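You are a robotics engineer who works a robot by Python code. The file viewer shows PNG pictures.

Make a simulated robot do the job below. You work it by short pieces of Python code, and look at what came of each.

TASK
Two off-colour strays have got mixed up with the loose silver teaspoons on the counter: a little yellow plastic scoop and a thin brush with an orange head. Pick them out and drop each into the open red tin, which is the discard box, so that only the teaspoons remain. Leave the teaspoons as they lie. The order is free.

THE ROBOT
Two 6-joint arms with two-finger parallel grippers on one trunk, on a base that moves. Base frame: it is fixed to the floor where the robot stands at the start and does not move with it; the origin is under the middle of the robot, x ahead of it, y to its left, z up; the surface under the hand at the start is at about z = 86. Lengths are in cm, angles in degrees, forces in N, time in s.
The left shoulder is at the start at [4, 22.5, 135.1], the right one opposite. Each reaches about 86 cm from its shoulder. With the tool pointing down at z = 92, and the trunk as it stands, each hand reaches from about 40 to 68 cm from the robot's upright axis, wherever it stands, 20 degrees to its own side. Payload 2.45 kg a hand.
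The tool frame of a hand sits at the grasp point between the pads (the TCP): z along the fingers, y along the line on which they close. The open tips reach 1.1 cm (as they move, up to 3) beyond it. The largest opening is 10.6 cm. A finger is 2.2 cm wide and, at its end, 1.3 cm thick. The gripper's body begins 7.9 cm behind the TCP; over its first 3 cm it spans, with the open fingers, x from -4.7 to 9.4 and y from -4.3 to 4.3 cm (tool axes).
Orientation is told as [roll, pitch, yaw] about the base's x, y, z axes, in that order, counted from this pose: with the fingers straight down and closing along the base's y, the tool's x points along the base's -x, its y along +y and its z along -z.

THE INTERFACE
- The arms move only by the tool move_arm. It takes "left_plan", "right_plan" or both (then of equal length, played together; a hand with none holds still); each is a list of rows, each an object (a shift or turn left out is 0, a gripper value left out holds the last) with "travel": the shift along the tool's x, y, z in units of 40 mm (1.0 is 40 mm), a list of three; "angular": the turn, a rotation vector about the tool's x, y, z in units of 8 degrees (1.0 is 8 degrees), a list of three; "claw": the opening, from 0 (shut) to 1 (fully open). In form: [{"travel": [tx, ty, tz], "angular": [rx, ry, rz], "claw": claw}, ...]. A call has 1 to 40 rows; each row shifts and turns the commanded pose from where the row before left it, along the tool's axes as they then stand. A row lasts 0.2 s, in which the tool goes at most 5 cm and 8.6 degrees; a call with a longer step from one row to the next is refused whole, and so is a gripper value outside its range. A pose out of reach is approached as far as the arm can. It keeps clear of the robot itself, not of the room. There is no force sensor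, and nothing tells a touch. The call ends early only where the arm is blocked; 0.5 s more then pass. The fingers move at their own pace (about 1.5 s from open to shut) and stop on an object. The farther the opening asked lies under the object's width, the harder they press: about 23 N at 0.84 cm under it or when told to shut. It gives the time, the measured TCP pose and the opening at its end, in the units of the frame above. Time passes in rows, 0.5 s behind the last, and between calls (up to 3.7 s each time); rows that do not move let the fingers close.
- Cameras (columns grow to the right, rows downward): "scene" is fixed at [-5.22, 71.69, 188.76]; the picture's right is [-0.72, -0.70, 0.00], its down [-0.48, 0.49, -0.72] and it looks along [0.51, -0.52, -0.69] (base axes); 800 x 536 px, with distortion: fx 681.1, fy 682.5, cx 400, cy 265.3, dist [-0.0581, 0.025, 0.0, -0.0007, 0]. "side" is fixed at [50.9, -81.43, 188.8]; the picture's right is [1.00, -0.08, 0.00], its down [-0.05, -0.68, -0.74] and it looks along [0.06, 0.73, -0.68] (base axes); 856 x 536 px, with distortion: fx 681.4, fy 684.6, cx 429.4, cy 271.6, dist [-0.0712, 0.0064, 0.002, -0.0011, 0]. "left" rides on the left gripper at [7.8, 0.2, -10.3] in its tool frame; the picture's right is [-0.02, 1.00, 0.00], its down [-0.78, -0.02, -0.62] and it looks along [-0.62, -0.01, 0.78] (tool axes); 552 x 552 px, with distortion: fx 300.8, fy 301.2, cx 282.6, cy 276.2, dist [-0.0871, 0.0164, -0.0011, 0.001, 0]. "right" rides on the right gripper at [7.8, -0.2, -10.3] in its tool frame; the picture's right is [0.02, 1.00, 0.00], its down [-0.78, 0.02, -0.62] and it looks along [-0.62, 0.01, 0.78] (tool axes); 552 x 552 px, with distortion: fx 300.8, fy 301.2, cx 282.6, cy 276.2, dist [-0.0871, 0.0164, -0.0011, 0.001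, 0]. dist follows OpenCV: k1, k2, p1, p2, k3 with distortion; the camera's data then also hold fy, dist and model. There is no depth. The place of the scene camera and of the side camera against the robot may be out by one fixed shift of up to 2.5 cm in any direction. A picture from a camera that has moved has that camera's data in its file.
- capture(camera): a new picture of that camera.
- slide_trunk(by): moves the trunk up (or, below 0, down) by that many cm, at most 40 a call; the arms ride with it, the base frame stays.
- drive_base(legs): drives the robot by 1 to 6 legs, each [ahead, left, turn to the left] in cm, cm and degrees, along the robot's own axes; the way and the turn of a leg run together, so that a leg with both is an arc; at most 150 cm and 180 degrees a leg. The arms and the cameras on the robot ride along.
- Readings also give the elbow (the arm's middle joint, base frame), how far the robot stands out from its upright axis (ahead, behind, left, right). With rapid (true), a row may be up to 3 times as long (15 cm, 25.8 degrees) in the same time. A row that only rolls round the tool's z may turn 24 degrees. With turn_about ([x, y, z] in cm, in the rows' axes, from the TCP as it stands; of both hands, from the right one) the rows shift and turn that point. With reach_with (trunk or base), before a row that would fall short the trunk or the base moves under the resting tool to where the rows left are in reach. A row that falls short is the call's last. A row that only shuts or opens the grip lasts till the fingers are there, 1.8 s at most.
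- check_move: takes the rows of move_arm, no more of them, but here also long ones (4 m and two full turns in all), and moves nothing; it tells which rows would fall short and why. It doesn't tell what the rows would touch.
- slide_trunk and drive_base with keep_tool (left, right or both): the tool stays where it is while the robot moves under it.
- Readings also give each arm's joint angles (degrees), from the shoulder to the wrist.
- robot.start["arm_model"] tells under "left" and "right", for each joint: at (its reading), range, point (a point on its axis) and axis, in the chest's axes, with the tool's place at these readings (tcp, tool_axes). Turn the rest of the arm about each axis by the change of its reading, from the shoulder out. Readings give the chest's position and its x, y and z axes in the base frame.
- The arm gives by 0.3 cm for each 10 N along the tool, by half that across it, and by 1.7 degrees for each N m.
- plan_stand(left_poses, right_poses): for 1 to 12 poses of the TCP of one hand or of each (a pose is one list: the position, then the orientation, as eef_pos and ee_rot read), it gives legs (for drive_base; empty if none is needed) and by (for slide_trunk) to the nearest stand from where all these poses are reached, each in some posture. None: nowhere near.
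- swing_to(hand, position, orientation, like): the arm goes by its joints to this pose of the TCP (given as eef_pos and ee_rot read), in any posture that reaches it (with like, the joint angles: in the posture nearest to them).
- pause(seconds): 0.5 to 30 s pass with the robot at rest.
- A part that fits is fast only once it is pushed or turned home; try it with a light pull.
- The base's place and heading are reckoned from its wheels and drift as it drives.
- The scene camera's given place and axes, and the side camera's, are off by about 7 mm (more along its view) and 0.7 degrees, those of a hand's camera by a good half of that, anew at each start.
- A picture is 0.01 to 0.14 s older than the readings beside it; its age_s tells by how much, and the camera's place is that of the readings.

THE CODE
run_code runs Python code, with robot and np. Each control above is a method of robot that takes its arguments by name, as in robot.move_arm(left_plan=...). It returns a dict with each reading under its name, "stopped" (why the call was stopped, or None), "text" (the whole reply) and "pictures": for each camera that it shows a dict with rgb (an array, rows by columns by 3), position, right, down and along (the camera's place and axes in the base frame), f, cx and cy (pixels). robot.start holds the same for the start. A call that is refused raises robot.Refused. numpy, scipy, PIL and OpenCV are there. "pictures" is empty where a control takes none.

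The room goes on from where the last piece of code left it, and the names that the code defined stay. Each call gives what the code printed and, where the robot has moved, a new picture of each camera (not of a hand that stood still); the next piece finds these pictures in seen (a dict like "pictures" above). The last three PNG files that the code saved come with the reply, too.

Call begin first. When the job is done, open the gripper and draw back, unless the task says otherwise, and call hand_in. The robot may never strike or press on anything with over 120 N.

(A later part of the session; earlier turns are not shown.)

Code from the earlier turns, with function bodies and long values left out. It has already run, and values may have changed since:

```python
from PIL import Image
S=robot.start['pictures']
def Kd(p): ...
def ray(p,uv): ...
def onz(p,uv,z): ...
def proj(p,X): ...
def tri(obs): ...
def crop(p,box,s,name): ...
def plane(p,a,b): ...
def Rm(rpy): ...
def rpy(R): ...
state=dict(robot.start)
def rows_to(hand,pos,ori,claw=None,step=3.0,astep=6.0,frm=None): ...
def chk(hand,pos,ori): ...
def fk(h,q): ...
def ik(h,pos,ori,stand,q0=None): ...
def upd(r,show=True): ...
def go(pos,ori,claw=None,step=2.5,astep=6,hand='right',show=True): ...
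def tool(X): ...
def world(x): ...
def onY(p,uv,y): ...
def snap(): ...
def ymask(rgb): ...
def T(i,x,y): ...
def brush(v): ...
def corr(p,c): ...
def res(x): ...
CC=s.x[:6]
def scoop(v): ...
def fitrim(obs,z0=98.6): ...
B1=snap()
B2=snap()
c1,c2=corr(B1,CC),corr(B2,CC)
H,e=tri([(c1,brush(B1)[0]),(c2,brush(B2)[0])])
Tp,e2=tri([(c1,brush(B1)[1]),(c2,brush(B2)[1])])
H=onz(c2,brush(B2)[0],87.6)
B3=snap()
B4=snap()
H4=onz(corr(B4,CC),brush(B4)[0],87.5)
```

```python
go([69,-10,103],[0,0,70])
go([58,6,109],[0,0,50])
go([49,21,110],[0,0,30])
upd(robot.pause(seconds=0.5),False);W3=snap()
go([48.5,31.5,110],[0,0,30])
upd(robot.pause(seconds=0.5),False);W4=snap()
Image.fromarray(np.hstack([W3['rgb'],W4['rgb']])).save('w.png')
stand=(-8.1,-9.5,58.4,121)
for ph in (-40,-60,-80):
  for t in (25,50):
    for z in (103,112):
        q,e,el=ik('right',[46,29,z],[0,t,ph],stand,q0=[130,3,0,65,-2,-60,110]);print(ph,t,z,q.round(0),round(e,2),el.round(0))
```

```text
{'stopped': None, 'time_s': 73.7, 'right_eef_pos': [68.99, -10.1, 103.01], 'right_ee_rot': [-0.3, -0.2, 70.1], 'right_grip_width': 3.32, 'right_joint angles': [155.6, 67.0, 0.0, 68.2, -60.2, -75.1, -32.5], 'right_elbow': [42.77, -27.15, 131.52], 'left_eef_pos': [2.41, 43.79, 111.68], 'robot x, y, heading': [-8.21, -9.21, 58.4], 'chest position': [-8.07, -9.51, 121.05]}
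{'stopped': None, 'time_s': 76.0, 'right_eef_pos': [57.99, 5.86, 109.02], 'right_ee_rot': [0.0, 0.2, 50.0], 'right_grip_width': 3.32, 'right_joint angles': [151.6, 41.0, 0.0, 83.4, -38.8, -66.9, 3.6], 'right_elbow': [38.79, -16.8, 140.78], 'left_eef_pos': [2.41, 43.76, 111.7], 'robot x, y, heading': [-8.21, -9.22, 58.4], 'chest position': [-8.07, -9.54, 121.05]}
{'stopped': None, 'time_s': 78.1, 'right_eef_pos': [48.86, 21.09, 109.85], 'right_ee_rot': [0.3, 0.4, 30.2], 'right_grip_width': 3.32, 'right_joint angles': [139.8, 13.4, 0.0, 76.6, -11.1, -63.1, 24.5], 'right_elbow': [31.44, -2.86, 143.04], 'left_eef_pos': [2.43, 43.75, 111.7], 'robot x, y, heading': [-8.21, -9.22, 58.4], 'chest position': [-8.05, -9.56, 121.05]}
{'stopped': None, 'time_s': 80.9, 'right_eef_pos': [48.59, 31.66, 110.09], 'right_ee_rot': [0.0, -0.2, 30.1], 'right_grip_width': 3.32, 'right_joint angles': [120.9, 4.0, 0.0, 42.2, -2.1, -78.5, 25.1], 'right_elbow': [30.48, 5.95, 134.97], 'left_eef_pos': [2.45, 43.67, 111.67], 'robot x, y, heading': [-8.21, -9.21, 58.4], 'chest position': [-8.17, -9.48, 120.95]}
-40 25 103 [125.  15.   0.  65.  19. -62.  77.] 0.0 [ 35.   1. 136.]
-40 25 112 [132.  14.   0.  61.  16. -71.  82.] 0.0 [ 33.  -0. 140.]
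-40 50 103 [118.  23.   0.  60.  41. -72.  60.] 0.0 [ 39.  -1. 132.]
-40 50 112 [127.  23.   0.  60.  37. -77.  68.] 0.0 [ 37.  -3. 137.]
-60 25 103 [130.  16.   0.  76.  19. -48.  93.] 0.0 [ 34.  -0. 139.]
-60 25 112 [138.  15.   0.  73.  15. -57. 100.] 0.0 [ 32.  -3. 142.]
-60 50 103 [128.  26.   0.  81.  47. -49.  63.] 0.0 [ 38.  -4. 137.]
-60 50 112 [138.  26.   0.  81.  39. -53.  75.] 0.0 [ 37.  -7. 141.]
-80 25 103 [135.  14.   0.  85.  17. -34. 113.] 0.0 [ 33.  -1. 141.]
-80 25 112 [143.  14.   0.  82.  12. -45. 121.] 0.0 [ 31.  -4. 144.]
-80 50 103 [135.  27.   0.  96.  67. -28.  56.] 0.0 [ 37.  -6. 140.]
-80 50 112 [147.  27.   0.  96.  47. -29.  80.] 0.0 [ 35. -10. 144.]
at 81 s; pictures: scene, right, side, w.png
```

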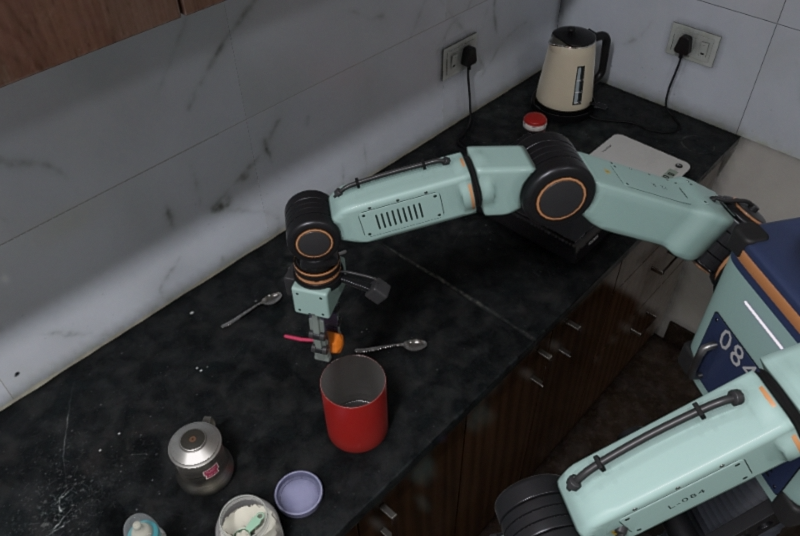

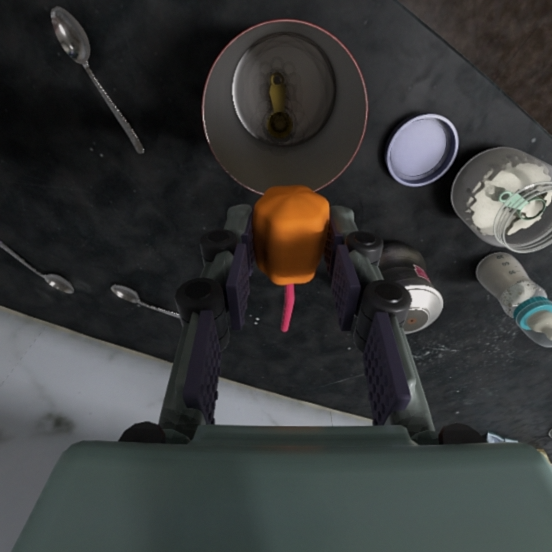

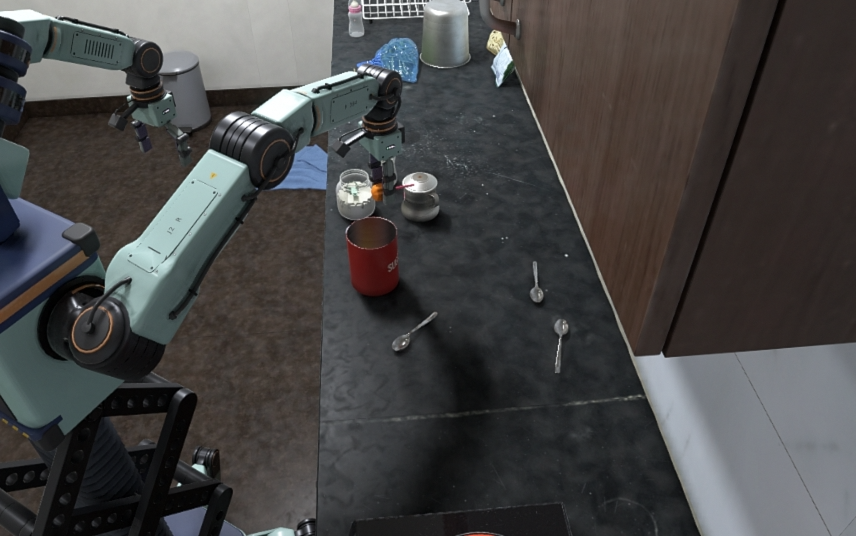

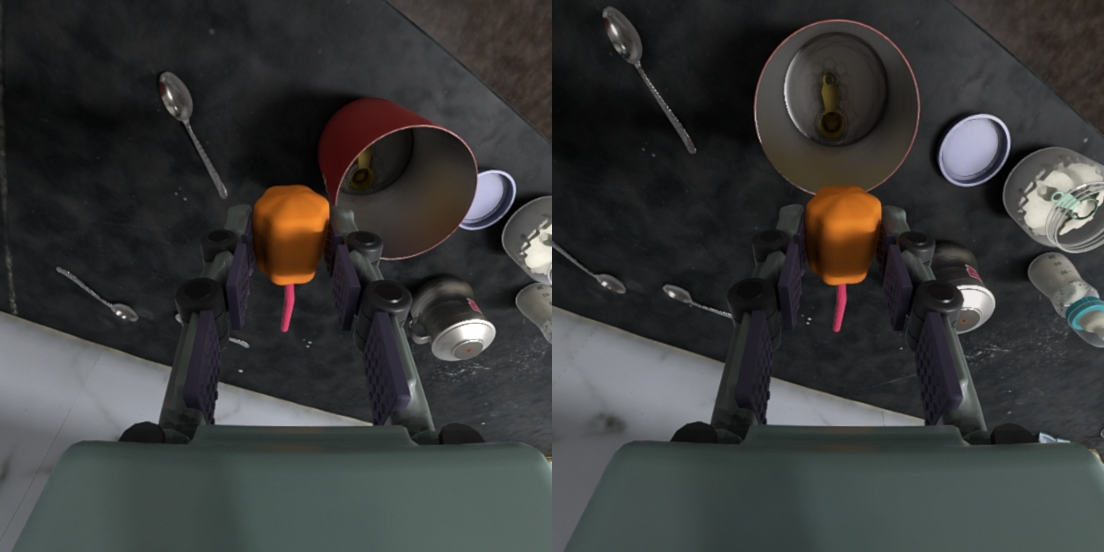

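```python
rim3=[(335,203),(341,178),(360,151),(385,133),(415,125),(445,129),(468,147),(477,175),(472,205),(455,232),(425,251),(390,259)]
rim4=[(255,191),(225,170),(207,138),(203,105),(212,67),(235,37),(262,22),(287,19),(320,28),(350,54),(365,88),(367,112),(358,150),(338,176),(318,190)]
TIN,e=fitrim([(W3,rim3),(W4,rim4)]);print(TIN,e)
ph=-55;u=np.array([np.cos(np.radians(ph)),np.sin(np.radians(ph))]);P=TIN[:2]+1.0*u;print(P)
go([P[0],P[1]-1,112],[0,0,-30])
go([P[0],P[1],111],[0,50,ph],astep=5)
upd(robot.pause(seconds=0.5),False)
print('head',world([0.1,0.1,1.85]),'tip',world([-7.8,-0.15,3.0]))
```

```text
[45.88 29.69 99.2   5.32] 0.12639365057374974
[46.46 28.87]
{'stopped': None, 'time_s': 84.8, 'right_eef_pos': [46.46, 27.84, 112.19], 'right_ee_rot': [0.2, -0.3, -29.9], 'right_grip_width': 3.32, 'right_joint angles': [133.5, 4.8, 0.0, 62.2, -3.8, -71.0, 85.9], 'right_elbow': [28.78, 2.23, 141.04], 'left_eef_pos': [2.49, 43.72, 111.64], 'robot x, y, heading': [-8.21, -9.21, 58.4], 'chest position': [-8.31, -9.41, 121.01]}
{'stopped': None, 'time_s': 87.7, 'right_eef_pos': [46.56, 28.85, 110.97], 'right_ee_rot': [0.0, 50.4, -55.3], 'right_grip_width': 3.32, 'right_joint angles': [134.6, 26.3, 0.0, 75.8, 38.6, -58.4, 72.0], 'right_elbow': [37.42, -5.87, 139.49], 'left_eef_pos': [2.57, 43.89, 111.55], 'robot x, y, heading': [-8.21, -9.21, 58.4], 'chest position': [-8.27, -9.4, 121.01]}
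head [ 45.79  30.09 109.87] tip [ 47.96  26.51 103.07]
at 88 s; pictures: scene, right, side
```

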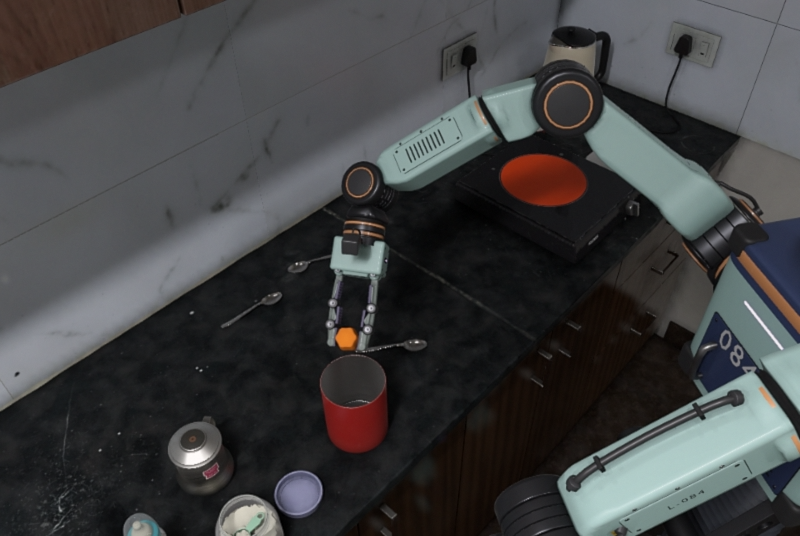

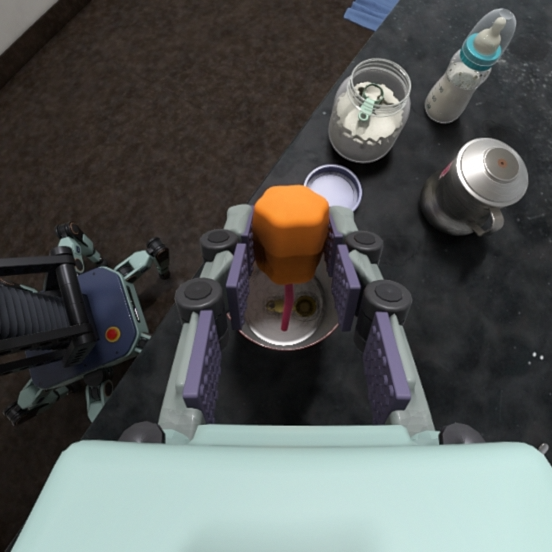

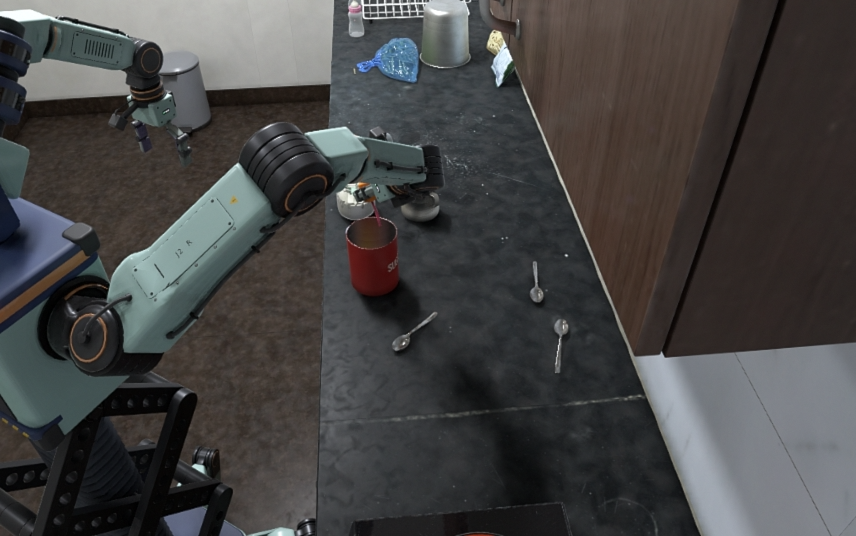

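```python
go([P[0]-0.1,P[1]+0.15,103],[0,50,ph],step=1.2)
upd(robot.pause(seconds=0.5),False)
print('head',world([0.1,0.1,1.85]),'tip',world([-7.8,-0.15,3.0]))
crop(robot.capture(camera='scene')['pictures']['scene'],(290,290,430,460),5,'a1.png')
```

```text
{'stopped': None, 'time_s': 90.0, 'right_eef_pos': [46.22, 28.87, 102.97], 'right_ee_rot': [0.0, 49.9, -55.1], 'right_grip_width': 3.32, 'right_joint angles': [125.8, 25.8, 0.0, 76.1, 44.8, -54.6, 62.5], 'right_elbow': [38.68, -3.81, 135.78], 'left_eef_pos': [2.56, 43.89, 111.56], 'robot x, y, heading': [-8.21, -9.21, 58.4], 'chest position': [-8.3, -9.4, 121.01]}
head [ 45.45  30.14 101.88] tip [47.65 26.55 95.1 ]
at 91 s; pictures: scene, right, side, a1.png
```

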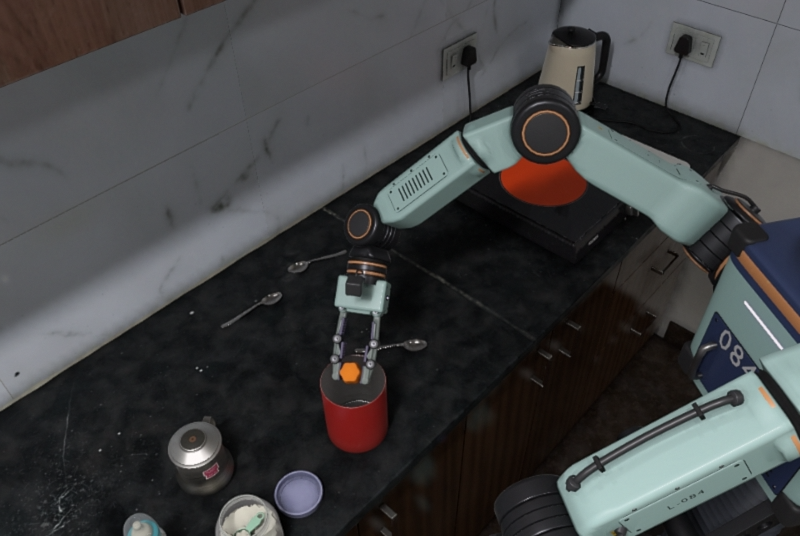

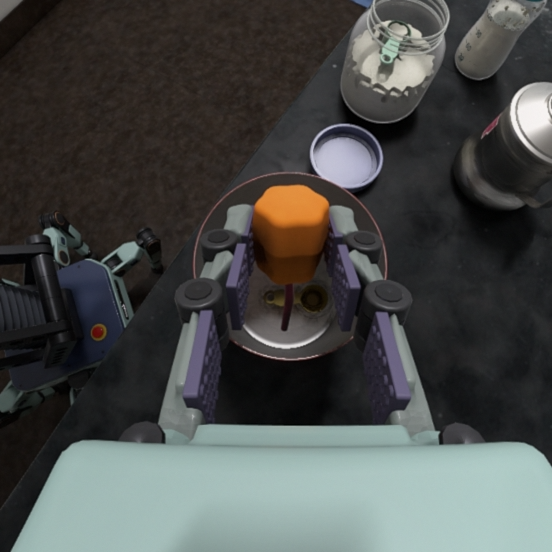

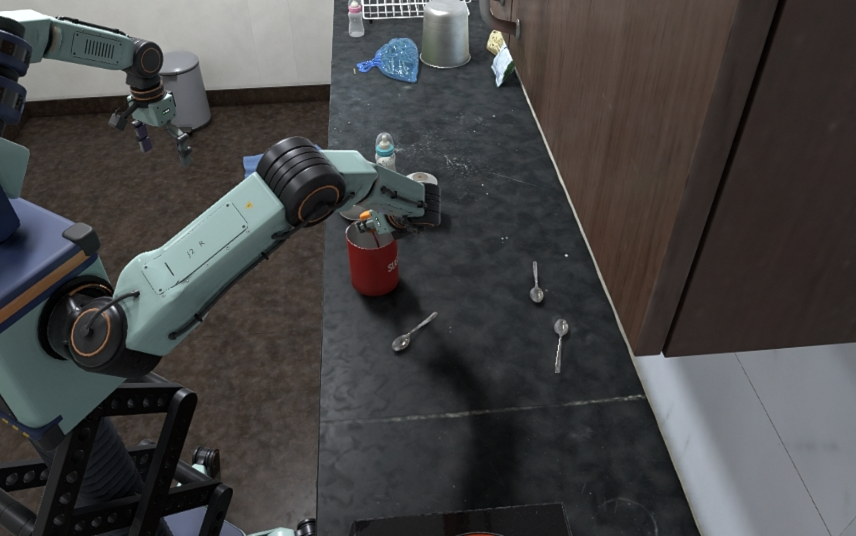

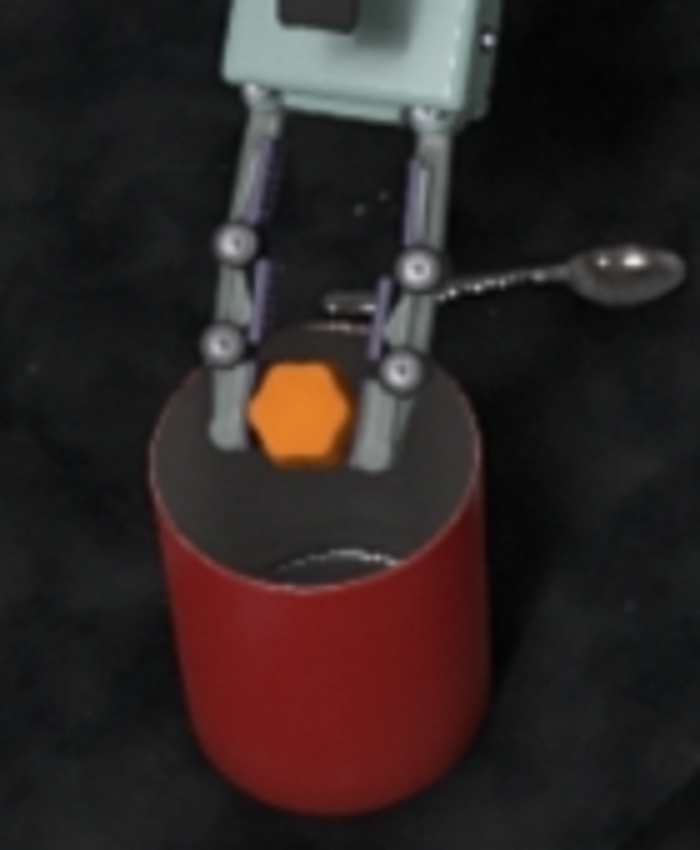

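```python
upd(robot.move_arm(right_plan=[{'claw':0.52},{},{},{}]))
D1=snap()
p=state['right_eef_pos'];go([p[0],p[1],110],[0,50,ph],step=1.5)
upd(robot.pause(seconds=1.0),False)
D2=snap()
crop(D1,(170,150,410,390),3,'d1.png');crop(D2,(170,170,410,410),3,'d2.png')
```

```text
{'stopped': None, 'time_s': 91.9, 'right_eef_pos': [46.21, 28.88, 102.99], 'right_ee_rot': [0.0, 49.9, -55.1], 'right_grip_width': 5.5, 'right_joint angles': [125.8, 25.8, 0.0, 76.0, 44.8, -54.6, 62.5], 'right_elbow': [38.68, -3.81, 135.78], 'left_eef_pos': [2.54, 43.9, 111.55], 'robot x, y, heading': [-8.21, -9.21, 58.4], 'chest position': [-8.31, -9.4, 121.01]}
{'stopped': None, 'time_s': 93.4, 'right_eef_pos': [46.2, 28.98, 110.04], 'right_ee_rot': [0.1, 50.3, -54.7], 'right_grip_width': 5.5, 'right_joint angles': [133.4, 25.9, 0.0, 75.7, 39.4, -58.3, 70.8], 'right_elbow': [37.46, -5.4, 138.91], 'left_eef_pos': [2.52, 43.87, 111.57], 'robot x, y, heading': [-8.21, -9.21, 58.4], 'chest position': [-8.33, -9.42, 121.01]}
at 94 s; pictures: scene, right, side, d1.png, d2.png
```

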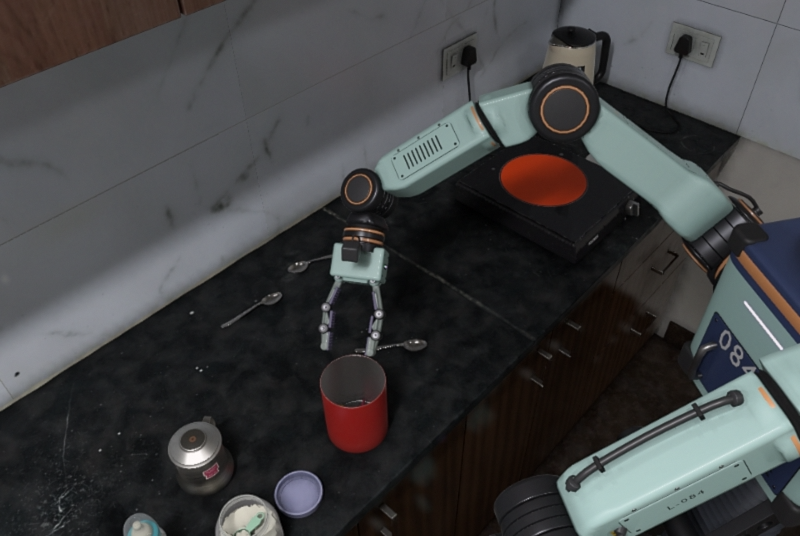

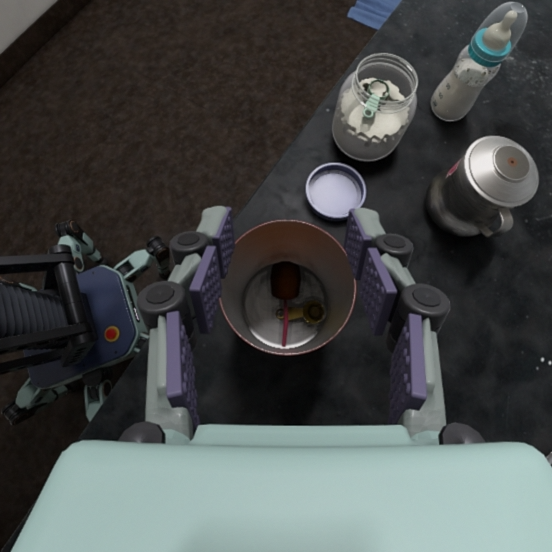

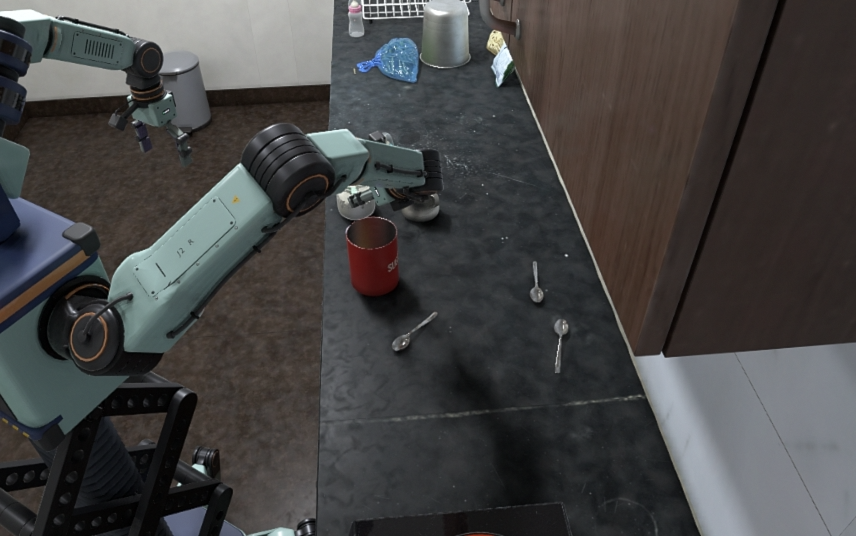

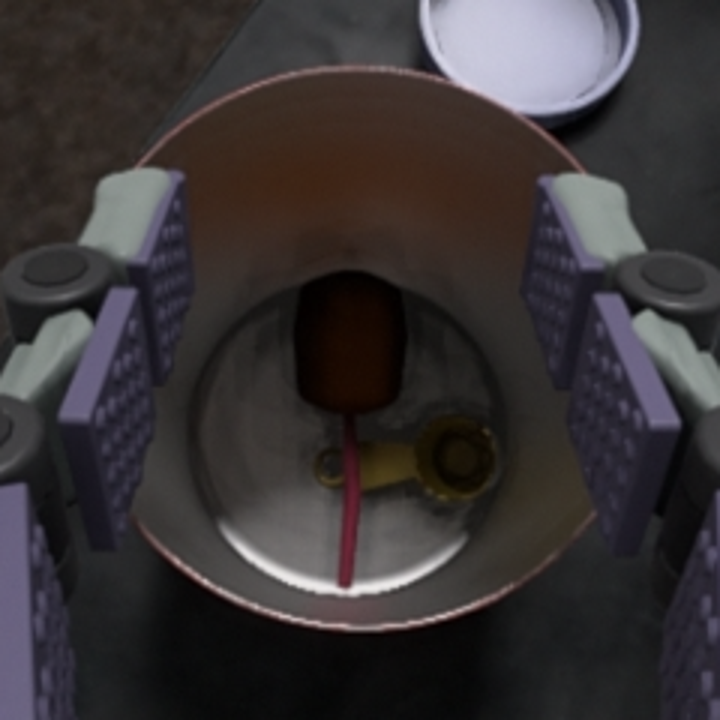

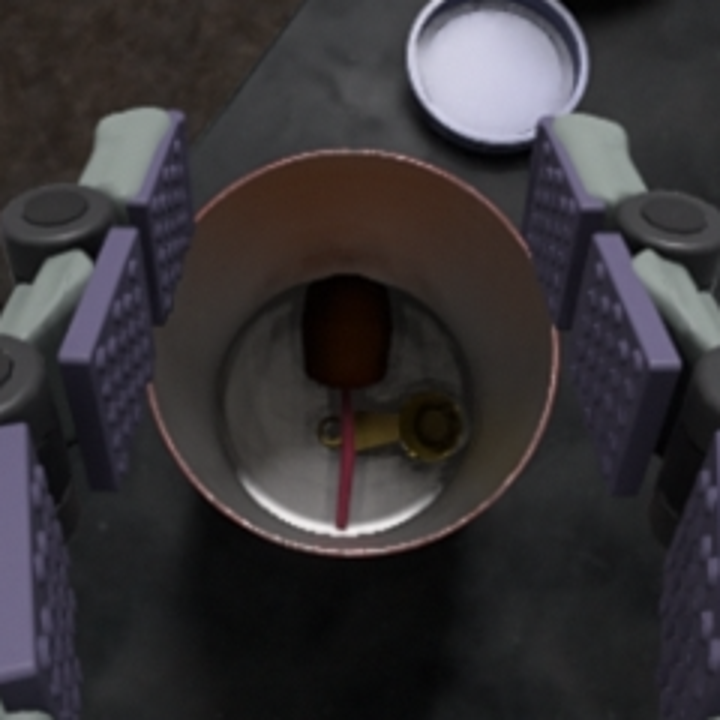

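```python
go([44,25,117],[0,0,-10],claw=1.0)
go([28,20,118],[0,0,55])
upd(robot.pause(seconds=1.0),False)
for cam,box in (('scene',(130,190,480,536)),('side',(320,120,670,480))):
    n=robot.capture(camera=cam)['pictures'][cam]
    a=Image.fromarray(S[cam]['rgb']).crop(box);b=Image.fromarray(n['rgb']).crop(box)
    im=Image.fromarray(np.hstack([np.array(a),np.array(b)]));im.resize((im.width*2,im.height*2),Image.BICUBIC).save('cmp_'+cam+'.png')
```

```text
{'stopped': None, 'time_s': 97.4, 'right_eef_pos': [44.01, 24.96, 116.96], 'right_ee_rot': [-0.2, -0.1, -10.2], 'right_grip_width': 10.57, 'right_joint angles': [143.3, 4.4, 0.0, 70.5, -3.8, -72.9, 67.0], 'right_elbow': [26.98, -0.84, 145.31], 'left_eef_pos': [2.59, 43.88, 111.56], 'robot x, y, heading': [-8.21, -9.21, 58.4], 'chest position': [-8.26, -9.42, 121.01]}
{'stopped': None, 'time_s': 100.2, 'right_eef_pos': [27.81, 20.11, 118.21], 'right_ee_rot': [-0.4, -0.1, 55.2], 'right_grip_width': 10.57, 'right_joint angles': [166.4, -15.3, 0.0, 102.2, 16.1, -64.5, -0.3], 'right_elbow': [11.29, -4.66, 150.96], 'left_eef_pos': [2.45, 43.61, 111.53], 'robot x, y, heading': [-8.21, -9.21, 58.4], 'chest position': [-8.35, -9.4, 121.01]}
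at 101 s; pictures: scene, right, side, cmp_scene.png, cmp_side.png
```

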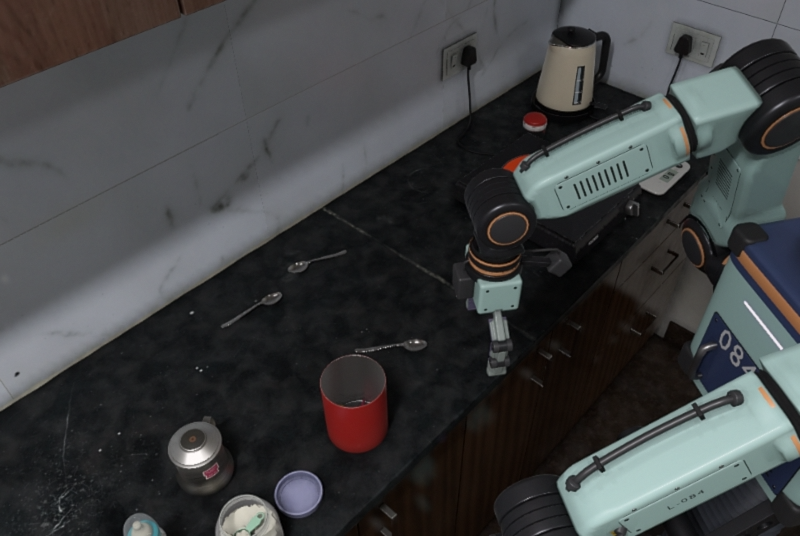

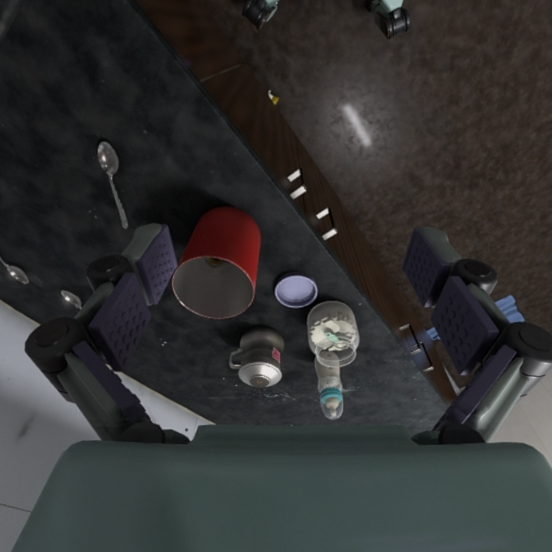

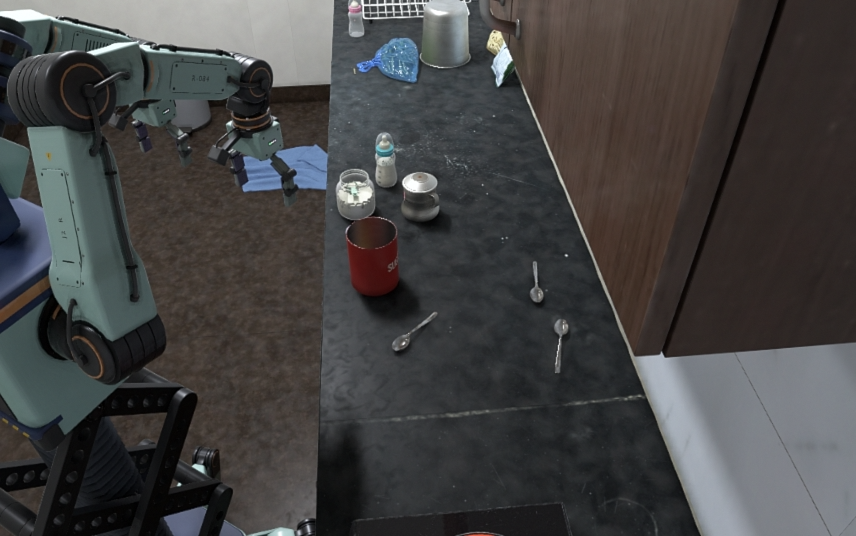

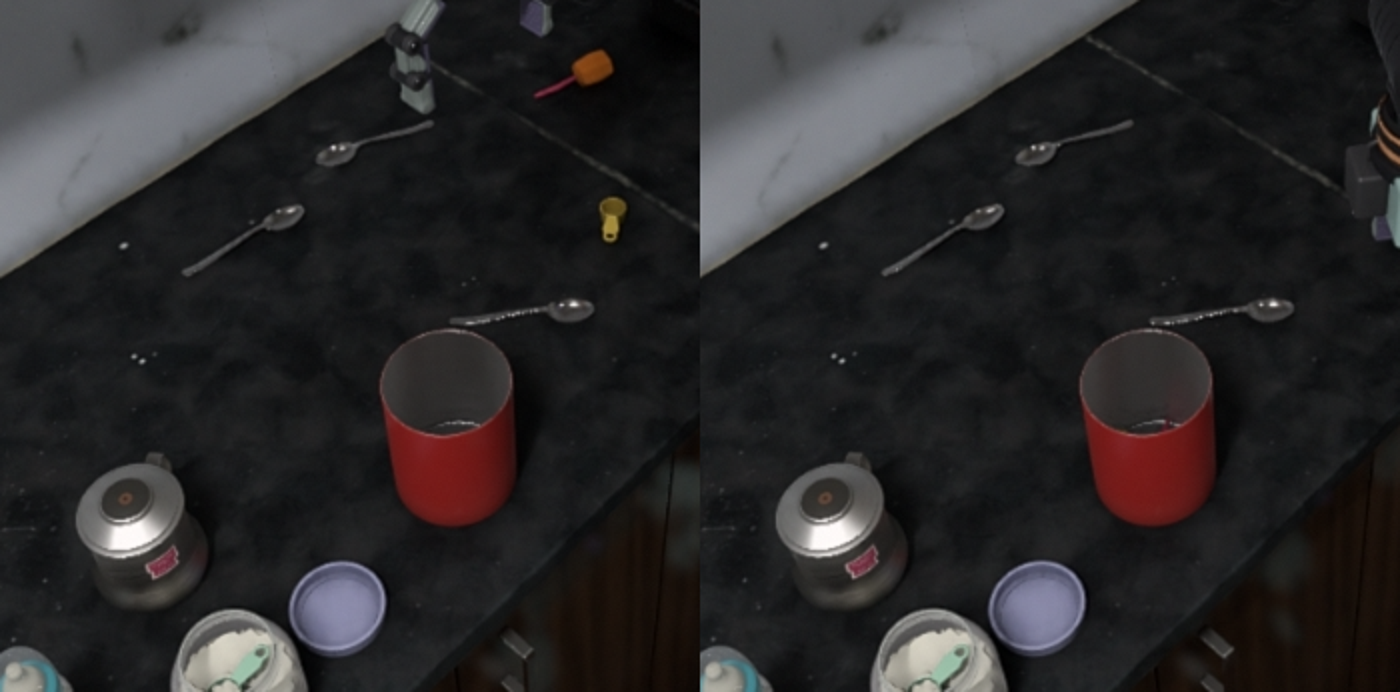

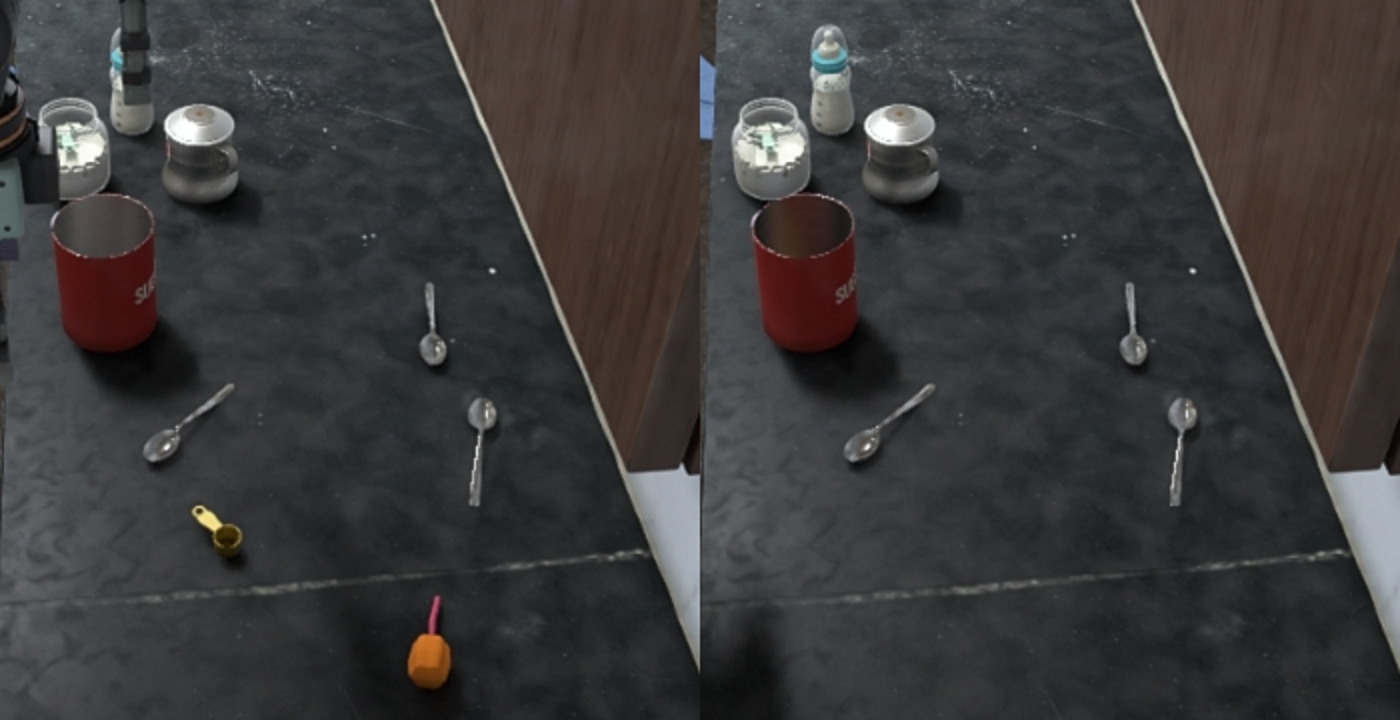

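Request:
hand_in()

```text
Handed in.
```

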